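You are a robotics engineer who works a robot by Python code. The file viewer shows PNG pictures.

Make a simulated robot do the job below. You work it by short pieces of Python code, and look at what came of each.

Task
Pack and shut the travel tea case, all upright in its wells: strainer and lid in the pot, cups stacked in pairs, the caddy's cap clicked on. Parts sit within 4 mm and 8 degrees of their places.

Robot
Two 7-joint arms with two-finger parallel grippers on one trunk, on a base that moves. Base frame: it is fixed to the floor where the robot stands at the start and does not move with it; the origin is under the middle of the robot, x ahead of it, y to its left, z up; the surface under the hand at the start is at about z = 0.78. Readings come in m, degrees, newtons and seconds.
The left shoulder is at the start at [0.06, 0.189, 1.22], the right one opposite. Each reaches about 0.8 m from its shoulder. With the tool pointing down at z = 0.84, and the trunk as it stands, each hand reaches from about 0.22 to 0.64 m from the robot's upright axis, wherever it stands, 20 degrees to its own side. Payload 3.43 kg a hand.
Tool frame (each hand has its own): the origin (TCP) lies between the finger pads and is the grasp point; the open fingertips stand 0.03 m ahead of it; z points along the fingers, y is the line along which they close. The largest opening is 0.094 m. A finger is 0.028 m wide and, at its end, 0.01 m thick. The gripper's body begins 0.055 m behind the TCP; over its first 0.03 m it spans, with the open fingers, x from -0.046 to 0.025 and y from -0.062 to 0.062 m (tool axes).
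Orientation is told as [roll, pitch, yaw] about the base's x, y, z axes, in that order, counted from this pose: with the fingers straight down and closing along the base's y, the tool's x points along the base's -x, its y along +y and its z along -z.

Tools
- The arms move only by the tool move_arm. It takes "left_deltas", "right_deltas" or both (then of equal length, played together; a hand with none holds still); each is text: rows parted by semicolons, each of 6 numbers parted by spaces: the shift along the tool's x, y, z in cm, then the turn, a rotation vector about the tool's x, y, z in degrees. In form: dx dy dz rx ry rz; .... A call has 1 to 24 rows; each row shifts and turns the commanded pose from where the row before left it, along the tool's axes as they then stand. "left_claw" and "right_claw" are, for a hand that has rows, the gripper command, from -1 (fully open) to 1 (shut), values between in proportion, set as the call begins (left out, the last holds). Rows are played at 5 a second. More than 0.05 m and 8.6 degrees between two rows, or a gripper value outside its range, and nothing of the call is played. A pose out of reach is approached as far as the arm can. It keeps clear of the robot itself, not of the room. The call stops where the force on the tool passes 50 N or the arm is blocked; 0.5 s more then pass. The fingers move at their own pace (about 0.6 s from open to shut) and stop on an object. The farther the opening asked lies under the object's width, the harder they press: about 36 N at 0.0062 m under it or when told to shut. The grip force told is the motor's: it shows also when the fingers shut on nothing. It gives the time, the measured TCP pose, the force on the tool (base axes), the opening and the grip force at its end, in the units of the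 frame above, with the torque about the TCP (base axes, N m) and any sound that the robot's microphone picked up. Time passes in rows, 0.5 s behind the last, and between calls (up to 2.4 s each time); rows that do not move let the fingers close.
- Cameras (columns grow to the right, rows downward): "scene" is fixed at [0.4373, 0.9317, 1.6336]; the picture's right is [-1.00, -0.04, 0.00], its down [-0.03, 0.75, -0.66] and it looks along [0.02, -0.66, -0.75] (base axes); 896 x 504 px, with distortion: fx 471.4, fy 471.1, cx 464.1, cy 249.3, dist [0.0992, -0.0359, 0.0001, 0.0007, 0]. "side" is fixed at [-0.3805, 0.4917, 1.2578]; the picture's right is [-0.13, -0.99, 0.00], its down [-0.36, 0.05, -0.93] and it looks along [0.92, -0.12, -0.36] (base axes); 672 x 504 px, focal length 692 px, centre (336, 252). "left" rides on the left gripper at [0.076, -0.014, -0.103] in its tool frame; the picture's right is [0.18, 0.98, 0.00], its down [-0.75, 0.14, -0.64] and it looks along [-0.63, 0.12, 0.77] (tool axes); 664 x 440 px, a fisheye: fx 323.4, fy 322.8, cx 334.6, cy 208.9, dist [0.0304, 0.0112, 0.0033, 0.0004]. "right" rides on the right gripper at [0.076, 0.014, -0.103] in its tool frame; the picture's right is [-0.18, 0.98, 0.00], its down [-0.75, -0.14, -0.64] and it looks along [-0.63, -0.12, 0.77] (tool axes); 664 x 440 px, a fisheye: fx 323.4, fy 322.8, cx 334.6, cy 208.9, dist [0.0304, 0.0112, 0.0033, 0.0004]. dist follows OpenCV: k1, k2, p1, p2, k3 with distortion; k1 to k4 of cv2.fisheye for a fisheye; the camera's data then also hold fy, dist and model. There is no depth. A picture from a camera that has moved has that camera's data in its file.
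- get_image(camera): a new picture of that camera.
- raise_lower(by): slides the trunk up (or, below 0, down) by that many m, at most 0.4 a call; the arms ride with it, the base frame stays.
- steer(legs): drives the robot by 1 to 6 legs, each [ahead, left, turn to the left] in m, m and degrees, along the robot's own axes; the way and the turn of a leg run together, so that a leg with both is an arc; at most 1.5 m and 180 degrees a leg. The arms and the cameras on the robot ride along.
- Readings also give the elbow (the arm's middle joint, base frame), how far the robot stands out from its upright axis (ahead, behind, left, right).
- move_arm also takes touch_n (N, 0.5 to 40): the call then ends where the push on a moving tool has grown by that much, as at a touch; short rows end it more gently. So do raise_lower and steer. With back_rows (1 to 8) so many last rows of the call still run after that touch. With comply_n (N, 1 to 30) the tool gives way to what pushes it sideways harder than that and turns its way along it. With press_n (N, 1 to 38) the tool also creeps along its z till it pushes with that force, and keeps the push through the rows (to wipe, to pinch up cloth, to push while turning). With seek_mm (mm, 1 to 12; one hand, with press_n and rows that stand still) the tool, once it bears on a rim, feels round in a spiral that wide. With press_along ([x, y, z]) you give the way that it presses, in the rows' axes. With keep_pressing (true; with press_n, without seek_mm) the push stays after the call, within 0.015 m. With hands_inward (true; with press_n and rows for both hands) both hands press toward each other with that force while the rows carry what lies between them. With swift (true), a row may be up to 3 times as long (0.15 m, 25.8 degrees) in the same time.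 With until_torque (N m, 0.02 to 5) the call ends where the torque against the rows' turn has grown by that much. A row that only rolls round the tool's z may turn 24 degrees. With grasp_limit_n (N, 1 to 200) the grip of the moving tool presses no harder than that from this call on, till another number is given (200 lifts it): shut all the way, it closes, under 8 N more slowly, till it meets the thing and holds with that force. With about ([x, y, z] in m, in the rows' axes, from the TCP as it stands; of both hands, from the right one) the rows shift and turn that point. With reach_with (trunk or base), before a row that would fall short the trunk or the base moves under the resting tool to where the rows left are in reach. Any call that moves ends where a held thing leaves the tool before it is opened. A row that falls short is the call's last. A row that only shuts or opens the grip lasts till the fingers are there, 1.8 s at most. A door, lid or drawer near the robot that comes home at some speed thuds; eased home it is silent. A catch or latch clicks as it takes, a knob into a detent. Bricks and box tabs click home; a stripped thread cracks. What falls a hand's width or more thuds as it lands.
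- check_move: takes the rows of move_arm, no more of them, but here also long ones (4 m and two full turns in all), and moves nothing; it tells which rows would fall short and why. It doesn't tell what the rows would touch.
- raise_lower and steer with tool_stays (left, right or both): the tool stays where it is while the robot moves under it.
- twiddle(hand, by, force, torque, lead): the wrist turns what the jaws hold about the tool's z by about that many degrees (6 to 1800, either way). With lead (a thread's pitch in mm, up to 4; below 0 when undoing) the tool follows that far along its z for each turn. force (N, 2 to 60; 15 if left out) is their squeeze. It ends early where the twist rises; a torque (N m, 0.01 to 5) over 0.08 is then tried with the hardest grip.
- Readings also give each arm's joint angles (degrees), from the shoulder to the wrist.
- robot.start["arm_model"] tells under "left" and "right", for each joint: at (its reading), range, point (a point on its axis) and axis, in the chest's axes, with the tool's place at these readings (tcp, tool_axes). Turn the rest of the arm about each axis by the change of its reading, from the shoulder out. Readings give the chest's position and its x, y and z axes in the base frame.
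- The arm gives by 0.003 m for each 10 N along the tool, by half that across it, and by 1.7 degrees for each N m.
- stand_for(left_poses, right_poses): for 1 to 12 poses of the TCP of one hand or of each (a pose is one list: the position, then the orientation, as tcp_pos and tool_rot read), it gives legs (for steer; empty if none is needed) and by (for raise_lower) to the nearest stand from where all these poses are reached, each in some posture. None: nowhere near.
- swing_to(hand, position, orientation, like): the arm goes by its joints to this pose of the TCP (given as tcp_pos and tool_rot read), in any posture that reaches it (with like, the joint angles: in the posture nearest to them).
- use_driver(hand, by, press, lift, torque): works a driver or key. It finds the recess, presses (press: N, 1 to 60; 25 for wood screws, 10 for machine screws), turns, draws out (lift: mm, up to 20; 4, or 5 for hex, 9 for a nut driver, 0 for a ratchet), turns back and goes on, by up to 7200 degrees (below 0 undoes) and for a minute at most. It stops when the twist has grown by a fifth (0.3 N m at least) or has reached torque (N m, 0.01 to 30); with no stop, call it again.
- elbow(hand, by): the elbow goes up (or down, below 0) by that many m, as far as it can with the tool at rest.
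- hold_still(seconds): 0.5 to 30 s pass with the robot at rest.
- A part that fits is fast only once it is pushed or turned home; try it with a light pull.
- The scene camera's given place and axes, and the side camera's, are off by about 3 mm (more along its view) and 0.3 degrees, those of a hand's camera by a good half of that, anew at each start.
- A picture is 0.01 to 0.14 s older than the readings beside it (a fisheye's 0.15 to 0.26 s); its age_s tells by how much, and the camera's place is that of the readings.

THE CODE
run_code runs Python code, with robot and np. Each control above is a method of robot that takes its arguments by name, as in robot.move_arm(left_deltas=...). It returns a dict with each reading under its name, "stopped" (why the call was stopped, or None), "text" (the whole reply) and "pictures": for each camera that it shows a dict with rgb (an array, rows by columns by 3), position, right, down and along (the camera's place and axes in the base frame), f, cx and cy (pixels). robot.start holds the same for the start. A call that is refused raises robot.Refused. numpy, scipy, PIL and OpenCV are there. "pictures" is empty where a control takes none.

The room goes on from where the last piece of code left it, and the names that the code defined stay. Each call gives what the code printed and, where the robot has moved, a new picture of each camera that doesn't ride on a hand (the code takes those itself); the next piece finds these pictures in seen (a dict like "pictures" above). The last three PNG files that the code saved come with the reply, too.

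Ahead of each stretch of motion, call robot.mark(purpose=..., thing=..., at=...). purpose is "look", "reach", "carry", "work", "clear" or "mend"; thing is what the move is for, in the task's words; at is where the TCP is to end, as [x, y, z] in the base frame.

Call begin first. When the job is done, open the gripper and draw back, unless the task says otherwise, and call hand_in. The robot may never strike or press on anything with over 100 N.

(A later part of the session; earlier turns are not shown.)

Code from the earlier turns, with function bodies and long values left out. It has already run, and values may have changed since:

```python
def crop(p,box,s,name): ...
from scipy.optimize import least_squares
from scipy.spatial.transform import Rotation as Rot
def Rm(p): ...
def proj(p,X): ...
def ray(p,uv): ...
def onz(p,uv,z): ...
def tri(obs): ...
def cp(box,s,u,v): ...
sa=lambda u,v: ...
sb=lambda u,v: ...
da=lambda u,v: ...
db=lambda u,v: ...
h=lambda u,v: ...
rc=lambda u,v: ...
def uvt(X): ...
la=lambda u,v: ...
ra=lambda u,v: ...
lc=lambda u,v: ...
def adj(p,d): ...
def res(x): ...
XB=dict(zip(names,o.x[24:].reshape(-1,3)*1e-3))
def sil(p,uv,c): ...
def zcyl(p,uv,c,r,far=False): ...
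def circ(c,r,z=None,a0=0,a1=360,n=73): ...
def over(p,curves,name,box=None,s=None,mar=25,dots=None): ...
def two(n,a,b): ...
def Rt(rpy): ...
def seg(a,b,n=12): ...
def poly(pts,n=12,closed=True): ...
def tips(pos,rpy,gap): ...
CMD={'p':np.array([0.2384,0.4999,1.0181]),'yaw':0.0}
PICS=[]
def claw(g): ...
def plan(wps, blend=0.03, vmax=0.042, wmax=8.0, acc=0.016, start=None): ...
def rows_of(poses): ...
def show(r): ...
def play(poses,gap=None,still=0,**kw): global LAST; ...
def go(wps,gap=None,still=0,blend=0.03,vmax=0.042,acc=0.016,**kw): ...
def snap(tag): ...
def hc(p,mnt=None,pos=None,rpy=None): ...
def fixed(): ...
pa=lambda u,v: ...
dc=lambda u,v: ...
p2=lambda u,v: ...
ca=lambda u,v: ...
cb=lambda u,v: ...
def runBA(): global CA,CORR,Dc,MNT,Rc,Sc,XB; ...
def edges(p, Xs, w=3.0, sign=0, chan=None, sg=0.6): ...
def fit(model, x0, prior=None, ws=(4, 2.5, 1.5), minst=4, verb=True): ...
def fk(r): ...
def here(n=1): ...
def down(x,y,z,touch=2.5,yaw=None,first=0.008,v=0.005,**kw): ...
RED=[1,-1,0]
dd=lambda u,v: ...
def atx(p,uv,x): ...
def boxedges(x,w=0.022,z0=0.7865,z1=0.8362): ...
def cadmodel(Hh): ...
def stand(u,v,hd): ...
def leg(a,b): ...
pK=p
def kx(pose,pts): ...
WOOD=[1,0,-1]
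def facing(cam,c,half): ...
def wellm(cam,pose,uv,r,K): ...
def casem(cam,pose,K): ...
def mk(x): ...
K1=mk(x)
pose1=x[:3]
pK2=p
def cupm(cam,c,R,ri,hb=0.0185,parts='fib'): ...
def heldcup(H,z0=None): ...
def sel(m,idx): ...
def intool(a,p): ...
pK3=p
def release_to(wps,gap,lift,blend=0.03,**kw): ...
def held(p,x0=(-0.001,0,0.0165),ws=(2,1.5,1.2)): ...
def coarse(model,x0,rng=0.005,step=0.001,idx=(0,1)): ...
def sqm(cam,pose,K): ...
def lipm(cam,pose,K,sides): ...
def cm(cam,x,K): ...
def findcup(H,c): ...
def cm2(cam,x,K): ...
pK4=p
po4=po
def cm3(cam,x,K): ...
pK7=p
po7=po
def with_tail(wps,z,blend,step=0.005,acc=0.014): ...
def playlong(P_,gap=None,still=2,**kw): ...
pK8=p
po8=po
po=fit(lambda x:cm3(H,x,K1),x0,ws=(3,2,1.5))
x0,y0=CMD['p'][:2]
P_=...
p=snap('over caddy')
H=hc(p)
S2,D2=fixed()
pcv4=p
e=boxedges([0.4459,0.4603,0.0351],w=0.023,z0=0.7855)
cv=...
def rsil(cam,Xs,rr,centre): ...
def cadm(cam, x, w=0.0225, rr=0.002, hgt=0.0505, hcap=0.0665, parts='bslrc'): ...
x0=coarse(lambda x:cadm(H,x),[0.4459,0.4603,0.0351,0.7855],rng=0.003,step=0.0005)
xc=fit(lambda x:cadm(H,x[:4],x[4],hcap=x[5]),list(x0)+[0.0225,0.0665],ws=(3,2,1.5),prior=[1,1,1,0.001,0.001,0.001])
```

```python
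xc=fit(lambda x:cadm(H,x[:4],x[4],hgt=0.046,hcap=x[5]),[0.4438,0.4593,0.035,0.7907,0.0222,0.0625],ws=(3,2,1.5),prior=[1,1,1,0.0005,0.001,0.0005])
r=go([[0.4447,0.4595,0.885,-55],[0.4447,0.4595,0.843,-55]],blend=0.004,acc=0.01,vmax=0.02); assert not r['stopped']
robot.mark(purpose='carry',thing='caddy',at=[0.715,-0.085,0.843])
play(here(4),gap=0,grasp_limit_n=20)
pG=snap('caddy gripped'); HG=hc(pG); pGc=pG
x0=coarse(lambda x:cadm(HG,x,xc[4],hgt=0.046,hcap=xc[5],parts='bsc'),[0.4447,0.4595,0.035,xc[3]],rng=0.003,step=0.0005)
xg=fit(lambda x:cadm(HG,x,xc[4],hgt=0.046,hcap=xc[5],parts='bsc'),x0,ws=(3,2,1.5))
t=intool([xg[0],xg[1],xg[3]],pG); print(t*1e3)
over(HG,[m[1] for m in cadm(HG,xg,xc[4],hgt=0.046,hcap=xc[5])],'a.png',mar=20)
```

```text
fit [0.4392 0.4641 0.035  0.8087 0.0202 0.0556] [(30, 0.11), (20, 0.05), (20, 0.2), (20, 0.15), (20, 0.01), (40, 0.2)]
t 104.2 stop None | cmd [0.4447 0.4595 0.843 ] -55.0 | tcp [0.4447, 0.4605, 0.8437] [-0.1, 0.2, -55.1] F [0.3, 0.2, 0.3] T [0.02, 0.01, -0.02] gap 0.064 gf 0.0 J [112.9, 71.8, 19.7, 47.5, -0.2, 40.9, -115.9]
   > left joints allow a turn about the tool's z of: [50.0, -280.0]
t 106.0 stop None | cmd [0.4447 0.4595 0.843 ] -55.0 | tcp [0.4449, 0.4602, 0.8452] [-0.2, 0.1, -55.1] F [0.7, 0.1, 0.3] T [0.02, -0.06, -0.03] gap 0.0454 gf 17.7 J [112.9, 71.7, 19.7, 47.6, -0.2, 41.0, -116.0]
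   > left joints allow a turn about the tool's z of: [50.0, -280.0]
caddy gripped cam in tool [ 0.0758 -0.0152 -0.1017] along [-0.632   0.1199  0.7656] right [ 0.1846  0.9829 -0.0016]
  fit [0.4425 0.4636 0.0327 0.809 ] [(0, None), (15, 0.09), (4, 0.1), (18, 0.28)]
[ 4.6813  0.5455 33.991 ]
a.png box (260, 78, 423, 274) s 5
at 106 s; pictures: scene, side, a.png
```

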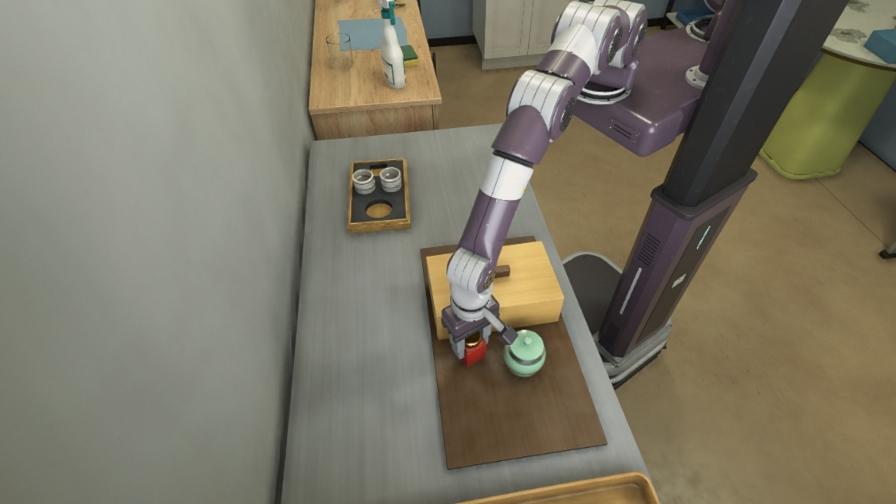

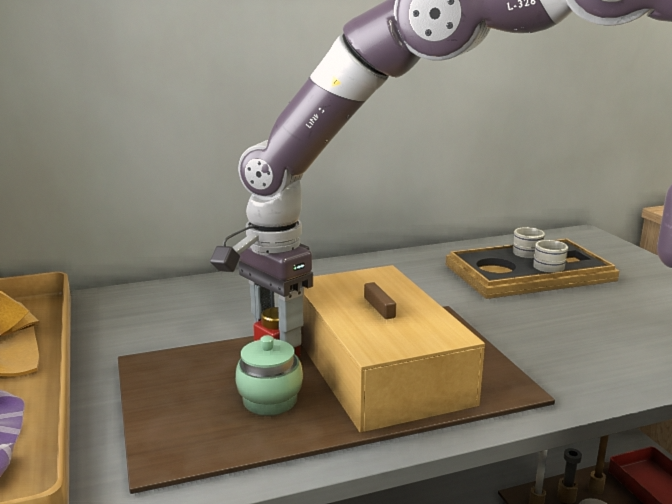

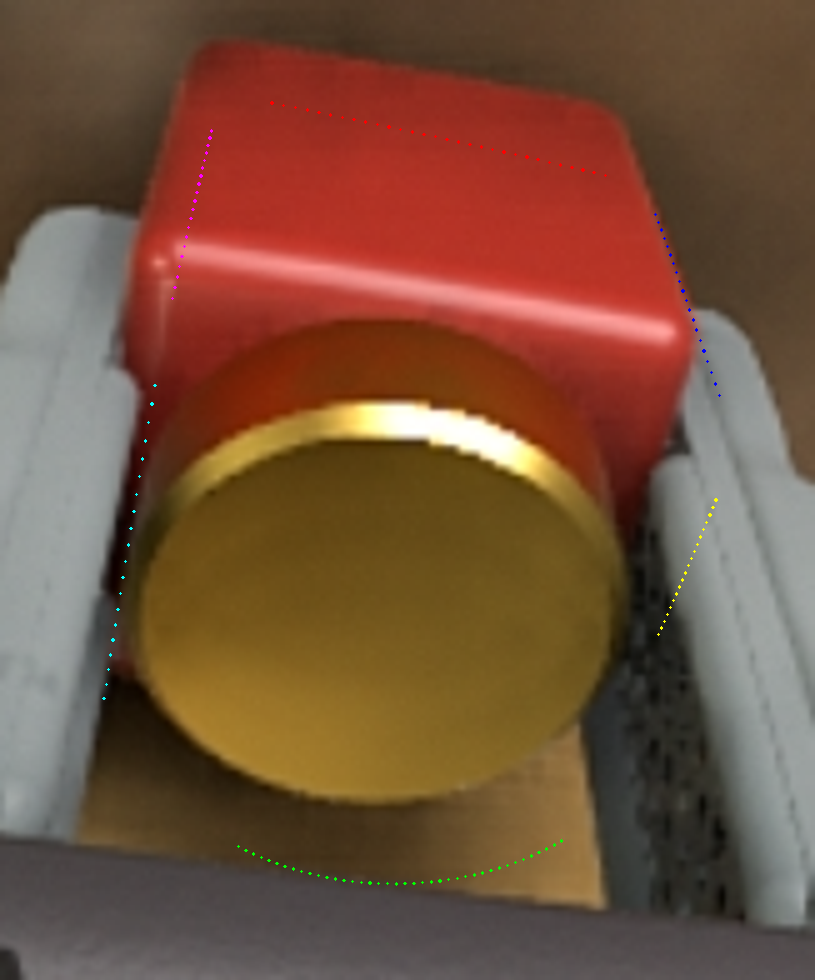

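```python
def fit(model,x0,prior=None,ws=(4,2.5,1.5),minst=4,verb=True):
    x=np.array(x0,float); x0=x.copy()
    for w in ws:
        E=[edges(m[0],m[1],w,m[2],m[3] if len(m)>3 else None) for m in model(x)]
        def rr(x): return [((proj(m[0],m[1])-e)*n).sum(1)[s>minst] for m,(e,n,s) in zip(model(x),E)]
        def res(x):
            r=np.concatenate(rr(x))/0.4; r=np.sign(r)*np.sqrt(np.log1p(r*r))
            return r if prior is None else np.r_[r,(x-x0)/np.array(prior)]
        x=least_squares(res,x,x_scale=1e-3).x
    if verb: print('  fit',x.round(4),[(len(r),round(float(np.median(np.abs(r))),2) if len(r) else None) for r in rr(x)])
    return x
Hh=hc(pcv4)
def both(x): return cadm(Hh,[x[0],x[1],x[2],x[3]],x[4],hgt=x[9],hcap=x[5])+cadm(HG,[x[6],x[7],x[8],x[3]],x[4],hgt=x[9],hcap=x[5],parts='bsc')
for zb in (0.789,0.7905):
    x=fit(both,[0.4438,0.4593,0.035,zb,0.0225,0.0625,0.4447,0.4595,0.035,0.046],ws=(5,3,2,1.5),prior=[1,1,1,1e-5,0.001,0.002,1,1,1,0.001])
    t=intool([x[6],x[7],x[3]],pG); print(t*1e3)
xb=x
over(HG,[m[1] for m in both(x)[6:]],'a.png',mar=20)
```

```text
fit [0.4443 0.4588 0.0349 0.789  0.0222 0.0642 0.443  0.4607 0.0349 0.0506] [(30, 0.15), (20, 0.1), (20, 0.1), (20, 0.3), (20, 0.09), (40, 0.2), (30, 0.1), (20, 0.2), (20, 0.15), (40, 0.2)]
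[ 1.9376 -0.7042 54.0003]
  fit [0.444  0.4591 0.035  0.7905 0.022  0.0634 0.4425 0.4612 0.0347 0.0503] [(30, 0.2), (20, 0.1), (20, 0.11), (20, 0.28), (20, 0.08), (40, 0.3), (30, 0.11), (20, 0.2), (20, 0.2), (40, 0.2)]
[ 2.6144 -0.8513 52.5005]
a.png box (267, 65, 417, 257) s 5
at 106 s; pictures: a.png
```

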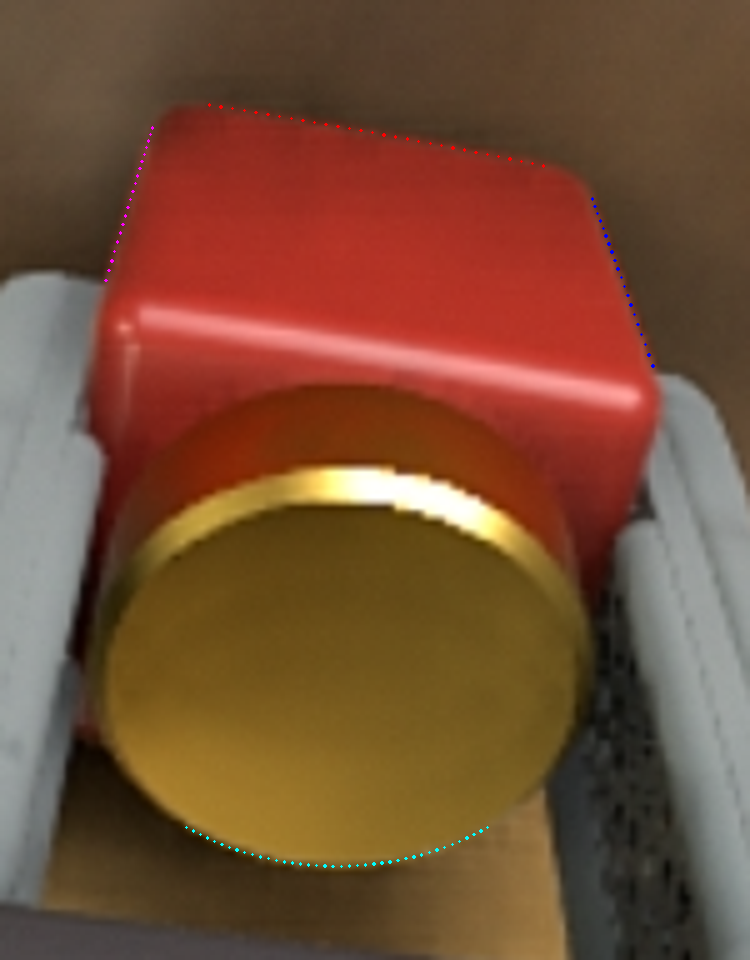

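```python
def capm(cam,c,R=0.0193,rr=0.0015,half=105,rflat=None):
    cc=np.array([c[0],c[1],c[2]-rr]); a0,a1=facing(cam,cc,half); m=[(cam,rsil(cam,circ(cc,R-rr,None,a0+180,a1+180,80),rr,cc-[0,0,.003]),0,[0,1,-1])]
    if rflat: a0,a1=facing(cam,cc,70); m.append((cam,circ(c,rflat,None,a0,a1,50),0,[0,1,0]))
    return m
# the cap as held earlier (its top was 0.8001 with the TCP at 0.8197)
pGcap=[q for q in PICS if q['tag']=='cap over caddy'][0]; Hc=hc(pGcap)
a=fit(lambda x:capm(Hc,[x[0],x[1],0.8806],x[2],half=70,rflat=x[3]),[0.4459,0.4597,0.0195,0.0175],ws=(3,2,1.5)); print(intool([a[0],a[1],0.8806],pGcap)*1e3)
for R_ in (0.0192,0.0195):
    b=fit(lambda x:capm(HG,x,R_,half=95,rflat=x[3]),[0.4440,0.460,0.851,0.0175],ws=(4,3,2,1.5)); print(R_,intool(b,pG)*1e3)
    b1=fit(lambda x:capm(Hh,x,R_,half=95,rflat=x[3]),[0.4445,0.459,0.851,0.0175],ws=(4,3,2,1.5))
for rr in (0.002,0.003):
    x=fit(lambda x:cadm(HG,x,0.0229,rr=rr,parts='bs'),[0.4440,0.460,0.035,0.7865],ws=(4,3,2,1.5)); print(rr,intool([x[0],x[1],x[3]],pG)*1e3)
over(HG,[m[1] for m in capm(HG,b,0.0195,half=95,rflat=b[3])+cadm(HG,x,0.0229,rr=rr,parts='bs')]+[circ(b,0.0195,b[2]-0.0148)],'a.png',mar=20)
```

```text
fit [0.446  0.4593 0.0195 0.018 ] [(80, 0.1), (48, 0.41)]
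[-1.9373 -0.202  19.4   ]
  fit [0.4452 0.4588 0.8504 0.0182] [(75, 0.13), (45, 0.21)]
0.0192 [-0.8713 -0.0574 -7.4231]
  fit [0.4454 0.4579 0.8512 0.02  ] [(80, 0.2), (50, 0.29)]
  fit [0.446  0.4579 0.8489 0.0185] [(75, 0.13), (45, 0.21)]
0.0195 [-2.097   0.1691 -5.8783]
  fit [0.4463 0.457  0.8489 0.0203] [(80, 0.2), (50, 0.28)]
  fit [0.445  0.4588 0.0351 0.7831] [(30, 0.09), (20, 0.0), (20, 0.09)]
0.002 [-0.7494 -0.1597 59.8882]
  fit [0.4445 0.4594 0.0352 0.7845] [(30, 0.0), (20, 0.05), (20, 0.09)]
0.003 [-0.0001 -0.1835 58.5144]
a.png box (265, 65, 416, 257) s 5
at 106 s; pictures: a.png
```

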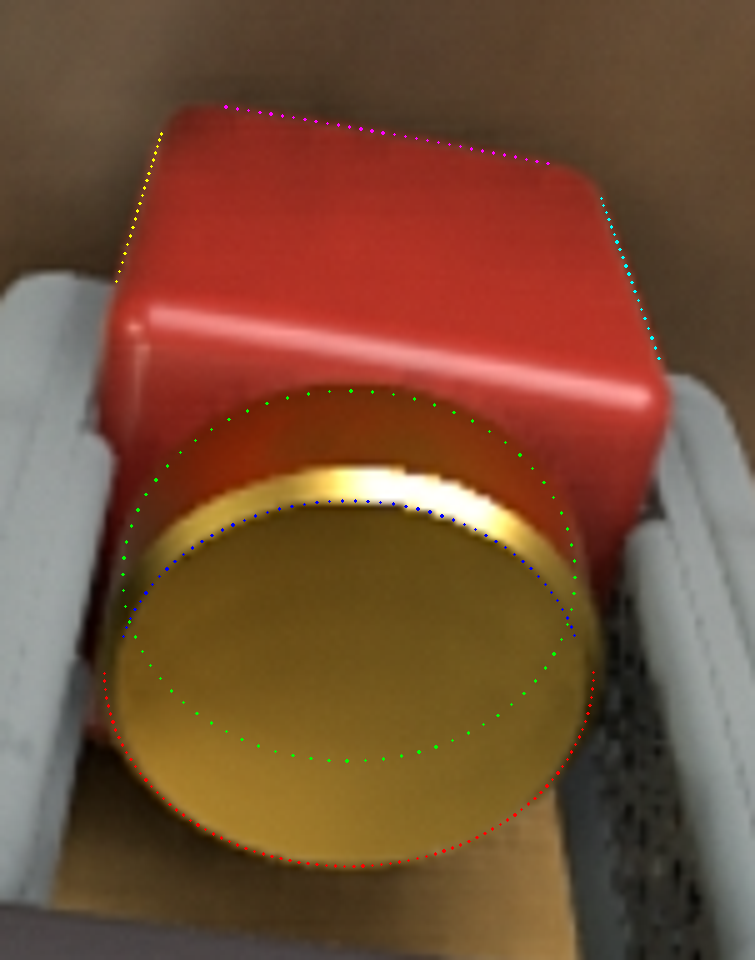

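```python
t=np.array([-0.0007,-0.0001,0.0585]); KPOSE=[0.7013,0.0001,0.00935,0.0005]; yw=9.35-90
tg=kx(KPOSE,[0,K1['vq'],0])[0]-Rt([0,0,yw])@t; print(tg)
P_=with_tail([[0.4447,0.4595,0.965,-55],[tg[0],tg[1],0.955,yw],[tg[0],tg[1],0.89,yw]],0.870,[0.035,0.03])
print(len(P_))
robot.mark(purpose='carry',thing='caddy',at=[tg[0],tg[1],0.843])
playlong(P_)
p=snap('caddy over well'); H=hc(p); S2,D2=fixed()
K1['lv']=0.1215
cv=[m[1] for m in sqm(H,KPOSE,K1)+lipm(H,KPOSE,K1,[(0,1,-.12,.05),(0,-1,-.12,.05),(1,-1,-.07,.07)])]+[kx(KPOSE,poly([[a*K1['wq'],K1['vq']+b*K1['wq'],K1['zf']] for a,b in [(-1,-1),(1,-1),(1,1),(-1,1)]],20))]
over(H,cv,'a.png',box=(100,0,600,270),s=2.8); crop(D2,(490,190,630,300),8,'b.png')
```

```text
[ 0.7153 -0.0841  0.059 ]
26
t 111.8 stop None | cmd [ 0.7153 -0.0841  0.878 ] -80.65 | tcp [0.7129, -0.0833, 0.8791] [0.0, 0.0, -80.8] F [0.0, -0.8, -0.3] T [-0.02, 0.03, 0.05] gap 0.0454 gf 17.6 J [41.6, 68.6, 18.4, 48.2, -0.1, 44.7, -70.4]
   > left joints allow a turn about the tool's z of: [100.0, -240.0]
t 112.7 stop None | cmd [ 0.7153 -0.0841  0.87  ] -80.65 | tcp [0.7136, -0.0835, 0.8711] [0.0, 0.1, -80.8] F [0.1, 0.4, -0.5] T [0.02, -0.03, 0.02] gap 0.0454 gf 17.2 J [41.7, 70.1, 18.1, 47.0, -0.1, 44.7, -70.5]
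   > left joints allow a turn about the tool's z of: [100.0, -240.0]
caddy over well cam in tool [ 0.0771 -0.0143 -0.101 ] along [-0.6312  0.1204  0.7662] right [ 0.1856  0.9827 -0.0015]
a.png box (100, 0, 600, 270) s 2.8
at 113 s; pictures: scene, side, a.png, b.png
```

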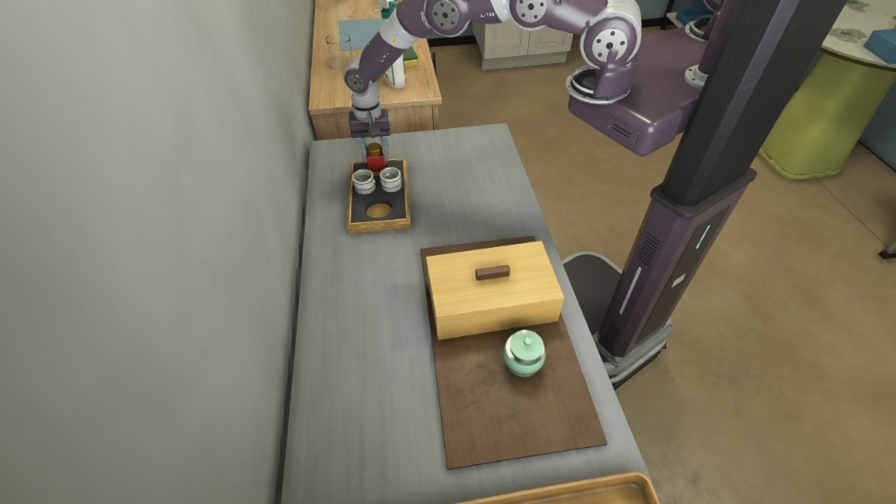

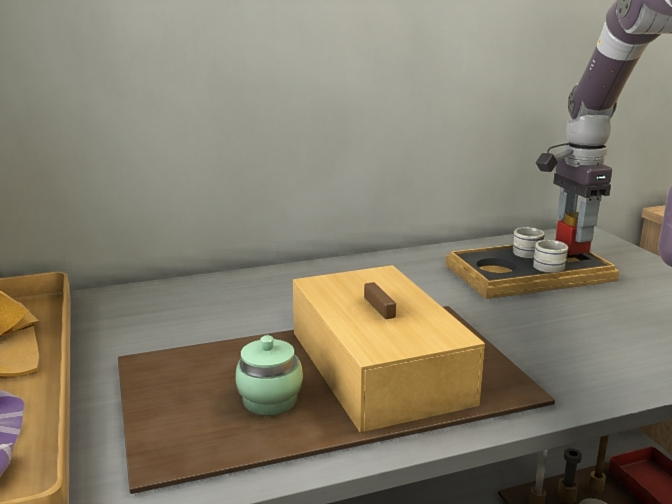

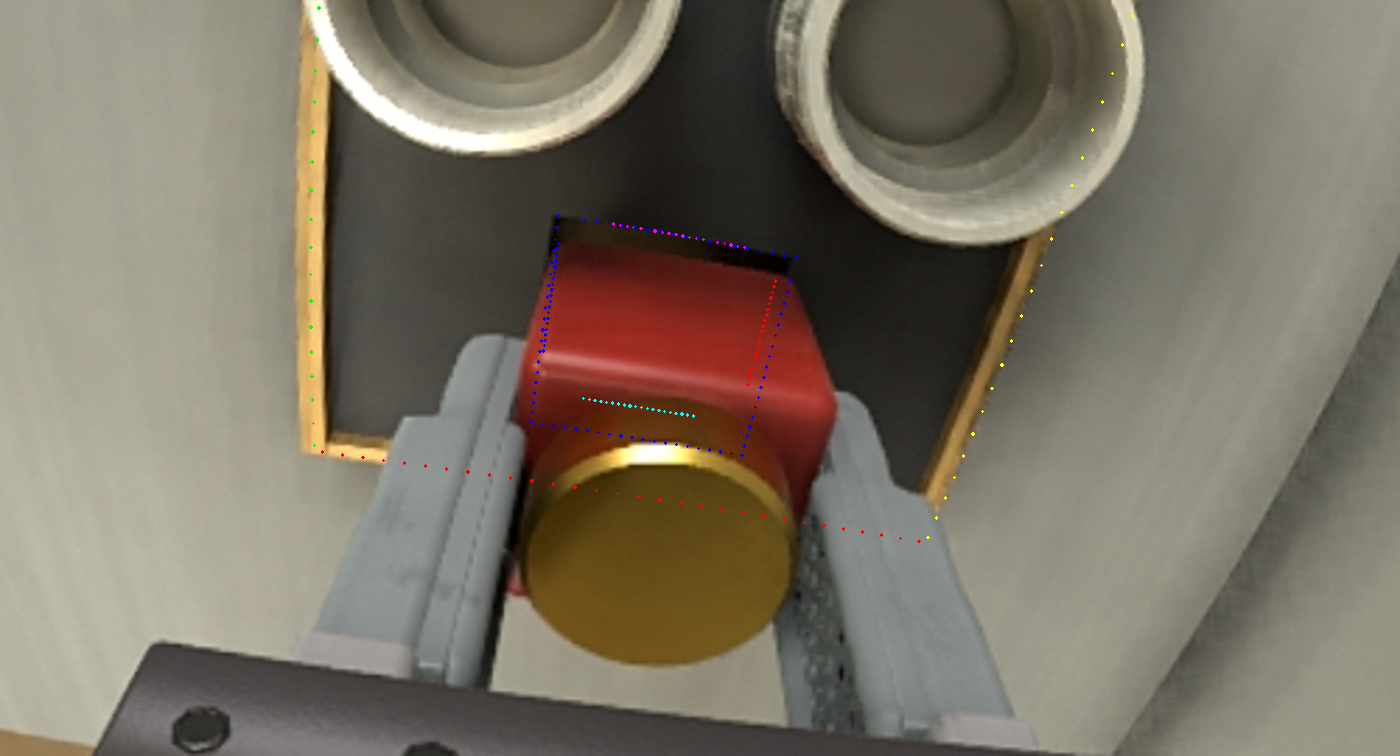

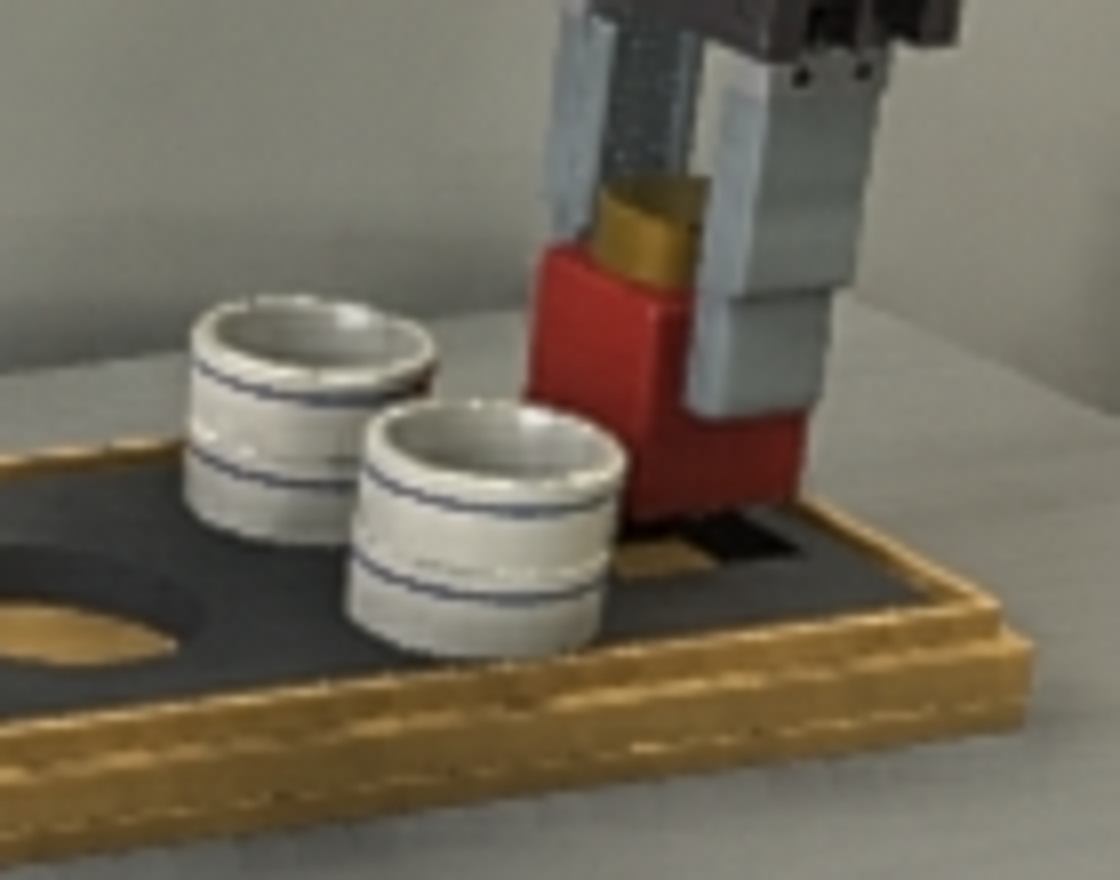

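```python
pK9=p
def kline(pose,ax,s,d,z,L,n=50):
    a=[0,0,z]; b=[0,0,z]; a[ax]=b[ax]=s*d; a[1-ax]=-L; b[1-ax]=L; return kx(pose,seg(a,b,n))
def rimm(cam,pose,K,ref=None,inner=True):
    ref=KPOSE if ref is None else ref; R=Rot.from_euler('z',ref[2]*1000,degrees=True).as_matrix(); c=R.T@(cam['position']-kx(ref,[0,0,0])[0]); m=[]
    for ax in (0,1):
        l=K['lu' if ax==0 else 'lv']; l0=[0.0715,0.1215][ax]; L=[0.112,0.062][ax]; n=[60,35][ax]
        for s in (1,-1):
            if inner: m.append((cam,kline(pose,ax,s,l-K['lt'],K['zl'] if s*c[ax]>l0-0.003 else K['zf'],L,n),0,WOOD))
            c0=[(l0,0.8063),(l0+0.006,0.798),(l0+0.006,0.779)]; k=int(np.argmax([(d-s*c[ax])/(c[2]-z) for d,z in c0]))
            d,z=[(l,K['zl']),(l+K['lw'],K['ze']),(l+K['lw'],K['zt'])][k]; m.append((cam,kline(pose,ax,s,d,z,L,n),0,WOOD))
    return m
K1.update(lt=0.003,lw=0.006,zt=0.779,lu=0.0715,lv=0.1215)
views=[(pK,lambda c,x,K:casem(c,x,K)[:-2]),(pK2,cm),(pK3,cm),(pK4,cm3),(pK7,cm3),(pK8,cm3),(pK9,lambda c,x,K:[(c,kx(x,seg([-.02,K['vq']+K['wq'],K['zf']],[.02,K['vq']+K['wq'],K['zf']],30)),0,[0,0,1])])]
HC=[hc(q) for q,_ in views]; keys=['a','vc','rc','vp','rp','vq','wq','zb','lu','lv','lt','lw','zl','ze','zt']
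init=[list(pose1)+[0],[0.7013,0.0002,0.0093,0.0006],[0.7009,0.001,0.0094,0.0004],list(po4),list(po7),list(po8),[0.7003,0.0001,0.0095,0.0005]]
def mk(x): K=dict(K1); K.update(zip(keys,x[4*len(views):])); return K
def allm(x):
    K=mk(x); m=[]
    for i,(q,f) in enumerate(views): m+=f(HC[i],x[4*i:4*i+4],K)+rimm(HC[i],x[4*i:4*i+4],K)
    return m
x=fit(allm,np.r_[np.ravel(init),[K1[k] for k in keys]],prior=[1,1,1,0.0002]*len(views)+[0.002]*len(keys),ws=(3.5,2,1.5),minst=6,verb=False)
K2=mk(x); print({k:round(float(v),4) for k,v in K2.items()}); print(x[:28].reshape(-1,4)); po=x[24:28]
print('target',kx(po,[0,K2['vq'],0])[0]-Rt([0,0,yw])@t,'yaw',po[2]*1000-90)
xh=fit(lambda x:cadm(H,x,0.0229,rr=0.0025,parts='bs'),[0.7154,-0.0848,0.00935,0.811],ws=(3,2,1.5)); print(intool([xh[0],xh[1],xh[3]],p)*1e3)
over(H,[m[1] for m in views[6][1](H,po,K2)+rimm(H,po,K2)]+[kx(po,poly([[a*K2['wq'],K2['vq']+b*K2['wq'],K2['zf']] for a,b in [(-1,-1),(1,-1),(1,1),(-1,1)]],20))],'a.png',box=(190,0,500,220),s=4)
over(HC[3],[m[1] for m in cm3(HC[3],x[12:16],K2)+rimm(HC[3],x[12:16],K2)],'b.png',box=(140,0,580,270),s=3)
```

```text
{'a': 0.034, 'vc': -0.0139, 'rc': 0.0222, 'vp': 0.0681, 'rp': 0.0337, 'vq': -0.085, 'wq': 0.0239, 'zf': 0.8009, 'zb': 0.7864, 'lu': 0.0717, 'lv': 0.1218, 'zl': 0.8055, 'ou': 0.0765, 'ov': 0.127, 'ze': 0.7977, 'lt': 0.0036, 'lw': 0.0052, 'zt': 0.7785}
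[[ 0.7011 -0.0017  0.0092  0.0002]
 [ 0.7014 -0.0007  0.0094  0.0006]
 [ 0.7011 -0.0001  0.0094  0.0004]
 [ 0.7014  0.0014  0.0092  0.0009]
 [ 0.7017 -0.0003  0.0092  0.0007]
 [ 0.7013 -0.0017  0.0095  0.0011]
 [ 0.7005 -0.0012  0.0093  0.0004]]
target [ 0.7142 -0.0844  0.0589] yaw -80.72859364462985
  fit [ 0.7152 -0.0845  0.0101  0.8105] [(30, 0.09), (20, 0.01), (20, 0.1)]
[-0.4445 -0.0937 59.4604]
a.png box (190, 0, 500, 220) s 4
b.png box (140, 0, 580, 270) s 3
at 113 s; pictures: a.png, b.png
```

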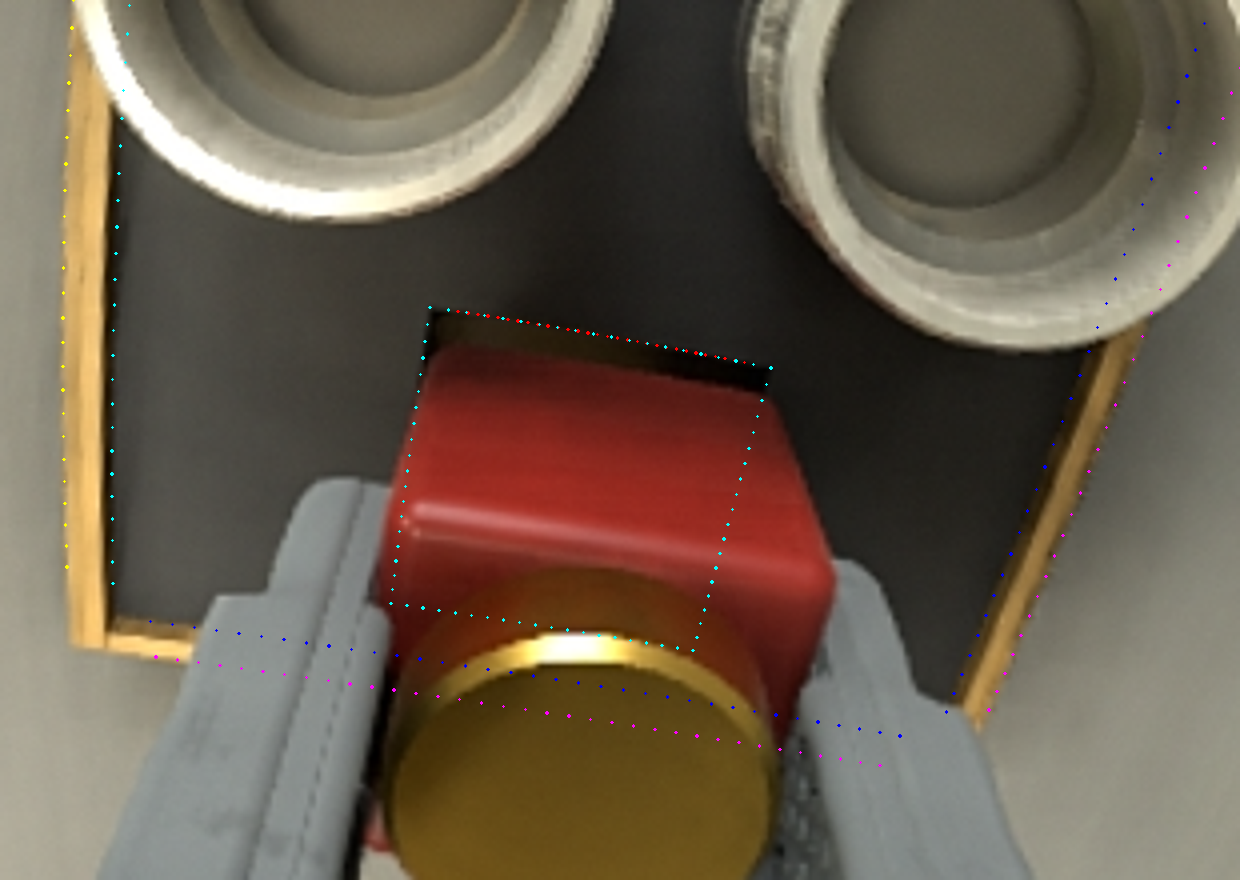

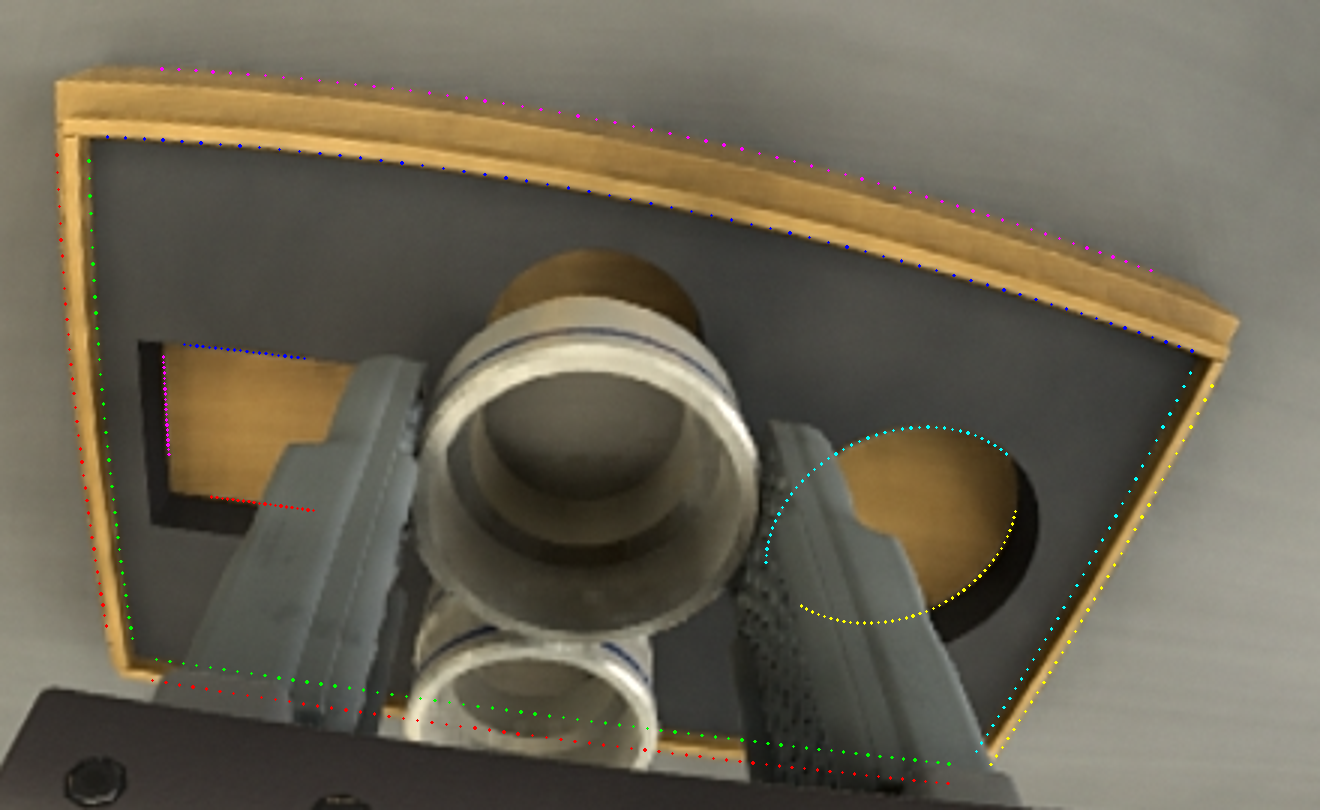

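```python
KPOSE=[0.7012,-0.0008,0.00932,0.0005]
robot.mark(purpose='carry',thing='caddy',at=[0.7144,-0.0845,0.8435])
down(0.7144,-0.0845,0.839,yaw=-80.9,first=0.004,v=0.003,touch=5)
p=snap('caddy in well'); H=hc(p); S2,D2=fixed(); pK10=p
po=fit(lambda x:rimm(H,x,K2),po,ws=(4,2,1.5),prior=[1,1,1,0.0003],minst=6); print(kx(po,[0,K2['vq'],0])[0]-Rt([0,0,yw])@t)
crop(p,(100,0,600,270),2.6,'a.png'); crop(D2,(490,190,630,300),8,'b.png')
```

```text
t 115.5 stop stopped in row 11 (left hand): the force on the tool changed by as much as was asked; the commanded pose now lies on the row's line, as far along as the tool got | cmd [ 0.7144 -0.0845  0.839 ] -80.9 | tcp [0.7137, -0.0843, 0.8438] [0.1, -0.1, -80.9] F [0.7, -3.0, -1.2] T [-0.1, -0.09, -0.06] gap 0.0454 gf 16.9 J [41.7, 74.7, 17.3, 44.1, 0.1, 43.6, -70.7]
   > left joints allow a turn about the tool's z of: [100.0, -240.0]
   > stopped in row 11 (left hand): the force on the tool changed by as much as was asked; the commanded pose now lies on the row's line, as far along as the tool got
z now 0.8446240345326822
caddy in well cam in tool [ 0.0758 -0.0134 -0.1034] along [-0.6308  0.1183  0.7668] right [ 0.183   0.9831 -0.0009]
  fit [ 0.6998 -0.0009  0.0091  0.0005] [(14, 0.19), (17, 0.17), (0, None), (21, 0.08), (0, None), (0, None), (3, 0.11), (3, 0.09)]
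[ 0.7133 -0.0842  0.059 ]
at 115 s; pictures: scene, side, a.png, b.png
```

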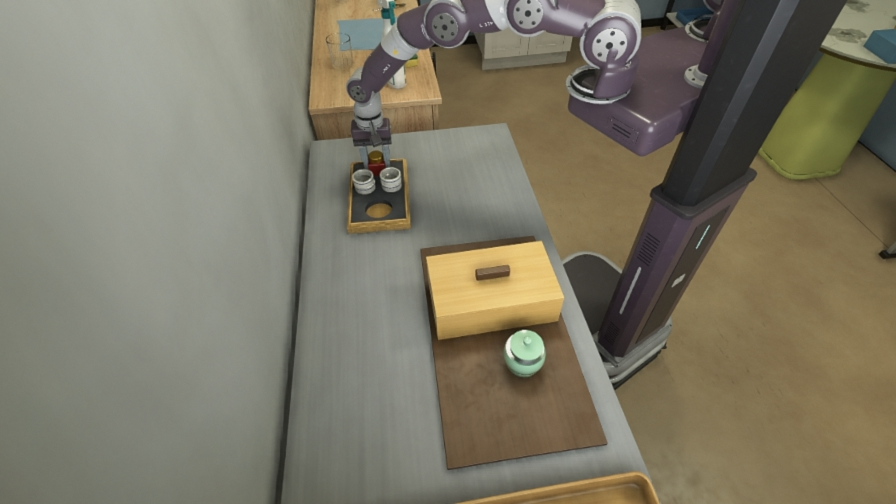

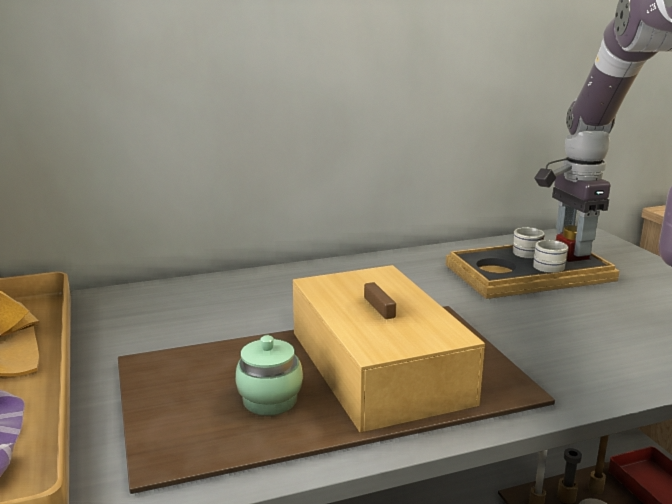

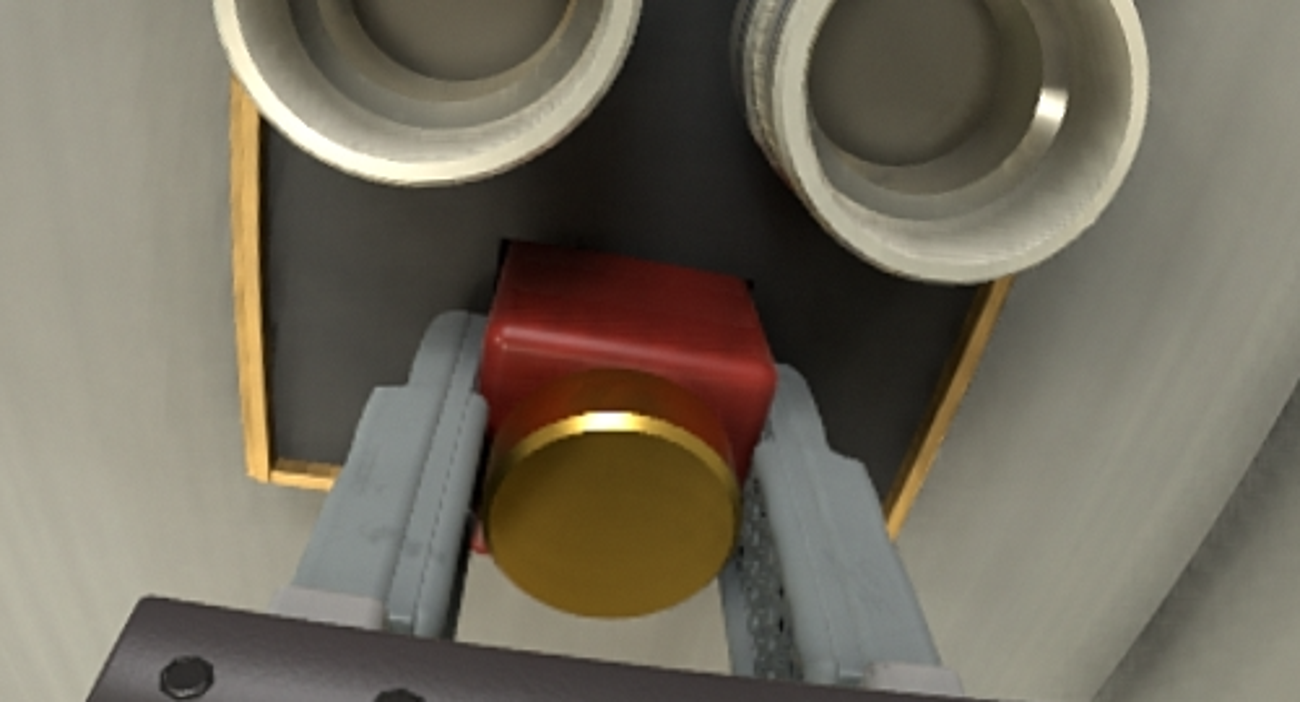

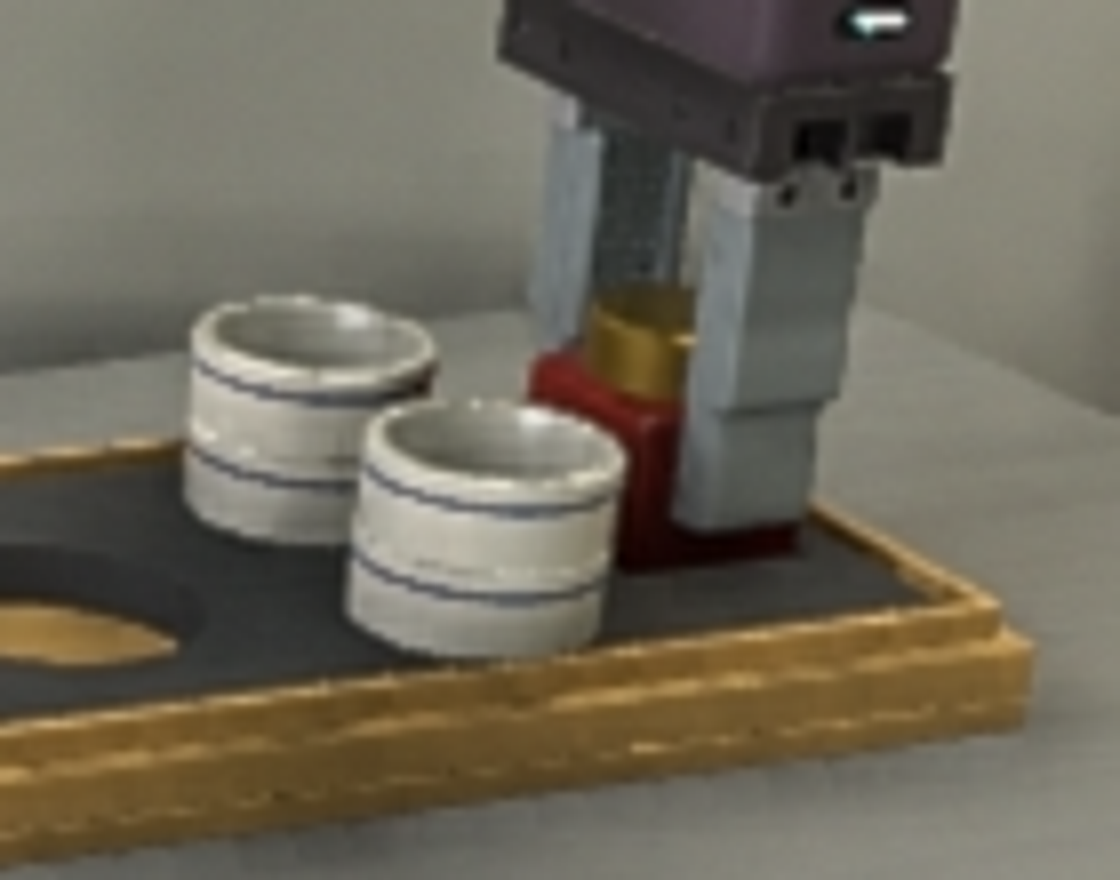

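```python
x0,y0=CMD['p'][:2]; y0-=0.0006; cpot=np.array([0.341,0.4755])
h_=here(2); h_[:,1]=y0
P_=np.vstack([h_,plan([[x0,y0,0.925,-80.9],[0.53,0.195,0.95,-80.7],[cpot[0],cpot[1],0.945,-80.7],[cpot[0],cpot[1],0.895,-80.7]],blend=[0.025,0.1,0.022],acc=0.013,start=h_[-1])])
print(len(P_),robot.check_move(left_deltas=';'.join(rows_of(P_[-24:]))))
robot.mark(purpose='reach',thing='pot',at=[cpot[0],cpot[1],0.841])
playlong(P_,gap=0.094)
p=snap('over pot'); H=hc(p); S2,D2=fixed(); pcv5=p
cv=[circ(cpot,0.040,0.820),circ(cpot,0.034,0.838),circ(cpot,0.0313,0.8535),circ(cpot,0.007,0.872),poly([XB[k] for k in ('cvNL','cvFL','cvFR','cvNR')],60)]
over(H,cv,'a.png',box=(0,0,664,280),s=2); over(H,cv[:4],'c.png',mar=12); crop(D2,(490,190,630,300),8,'b.png')
```

```text
24 {'stopped': None, 'text': 'every row is in reach', 'every row is in reach': '', 'pictures': {}}
t 121.7 stop None | cmd [0.341  0.4755 0.9039] -80.7 | tcp [0.341, 0.4756, 0.9032] [-0.1, 0.1, -81.0] F [0.7, -0.6, 0.3] T [0.0, -0.03, 0.01] gap 0.0937 gf 0.0 J [124.6, 55.2, 25.8, 61.4, -0.2, 37.4, -153.5]
   > left joints allow a turn about the tool's z of: [10.0, -320.0]
t 122.4 stop None | cmd [0.341  0.4755 0.895 ] -80.7 | tcp [0.3415, 0.4757, 0.8942] [-0.1, 0.1, -81.0] F [0.1, -0.2, 0.3] T [-0.01, -0.03, -0.02] gap 0.0937 gf 0.2 J [124.6, 56.6, 25.6, 60.5, -0.2, 37.2, -153.5]
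   > left joints allow a turn about the tool's z of: [10.0, -320.0]
over pot cam in tool [ 0.0759 -0.0134 -0.1033] along [-0.632   0.1182  0.7659] right [0.1839 0.983  0.    ]
a.png box (0, 0, 664, 280) s 2
c.png box (256, 38, 413, 203) s 6
at 122 s; pictures: scene, side, a.png, c.png, b.png
```

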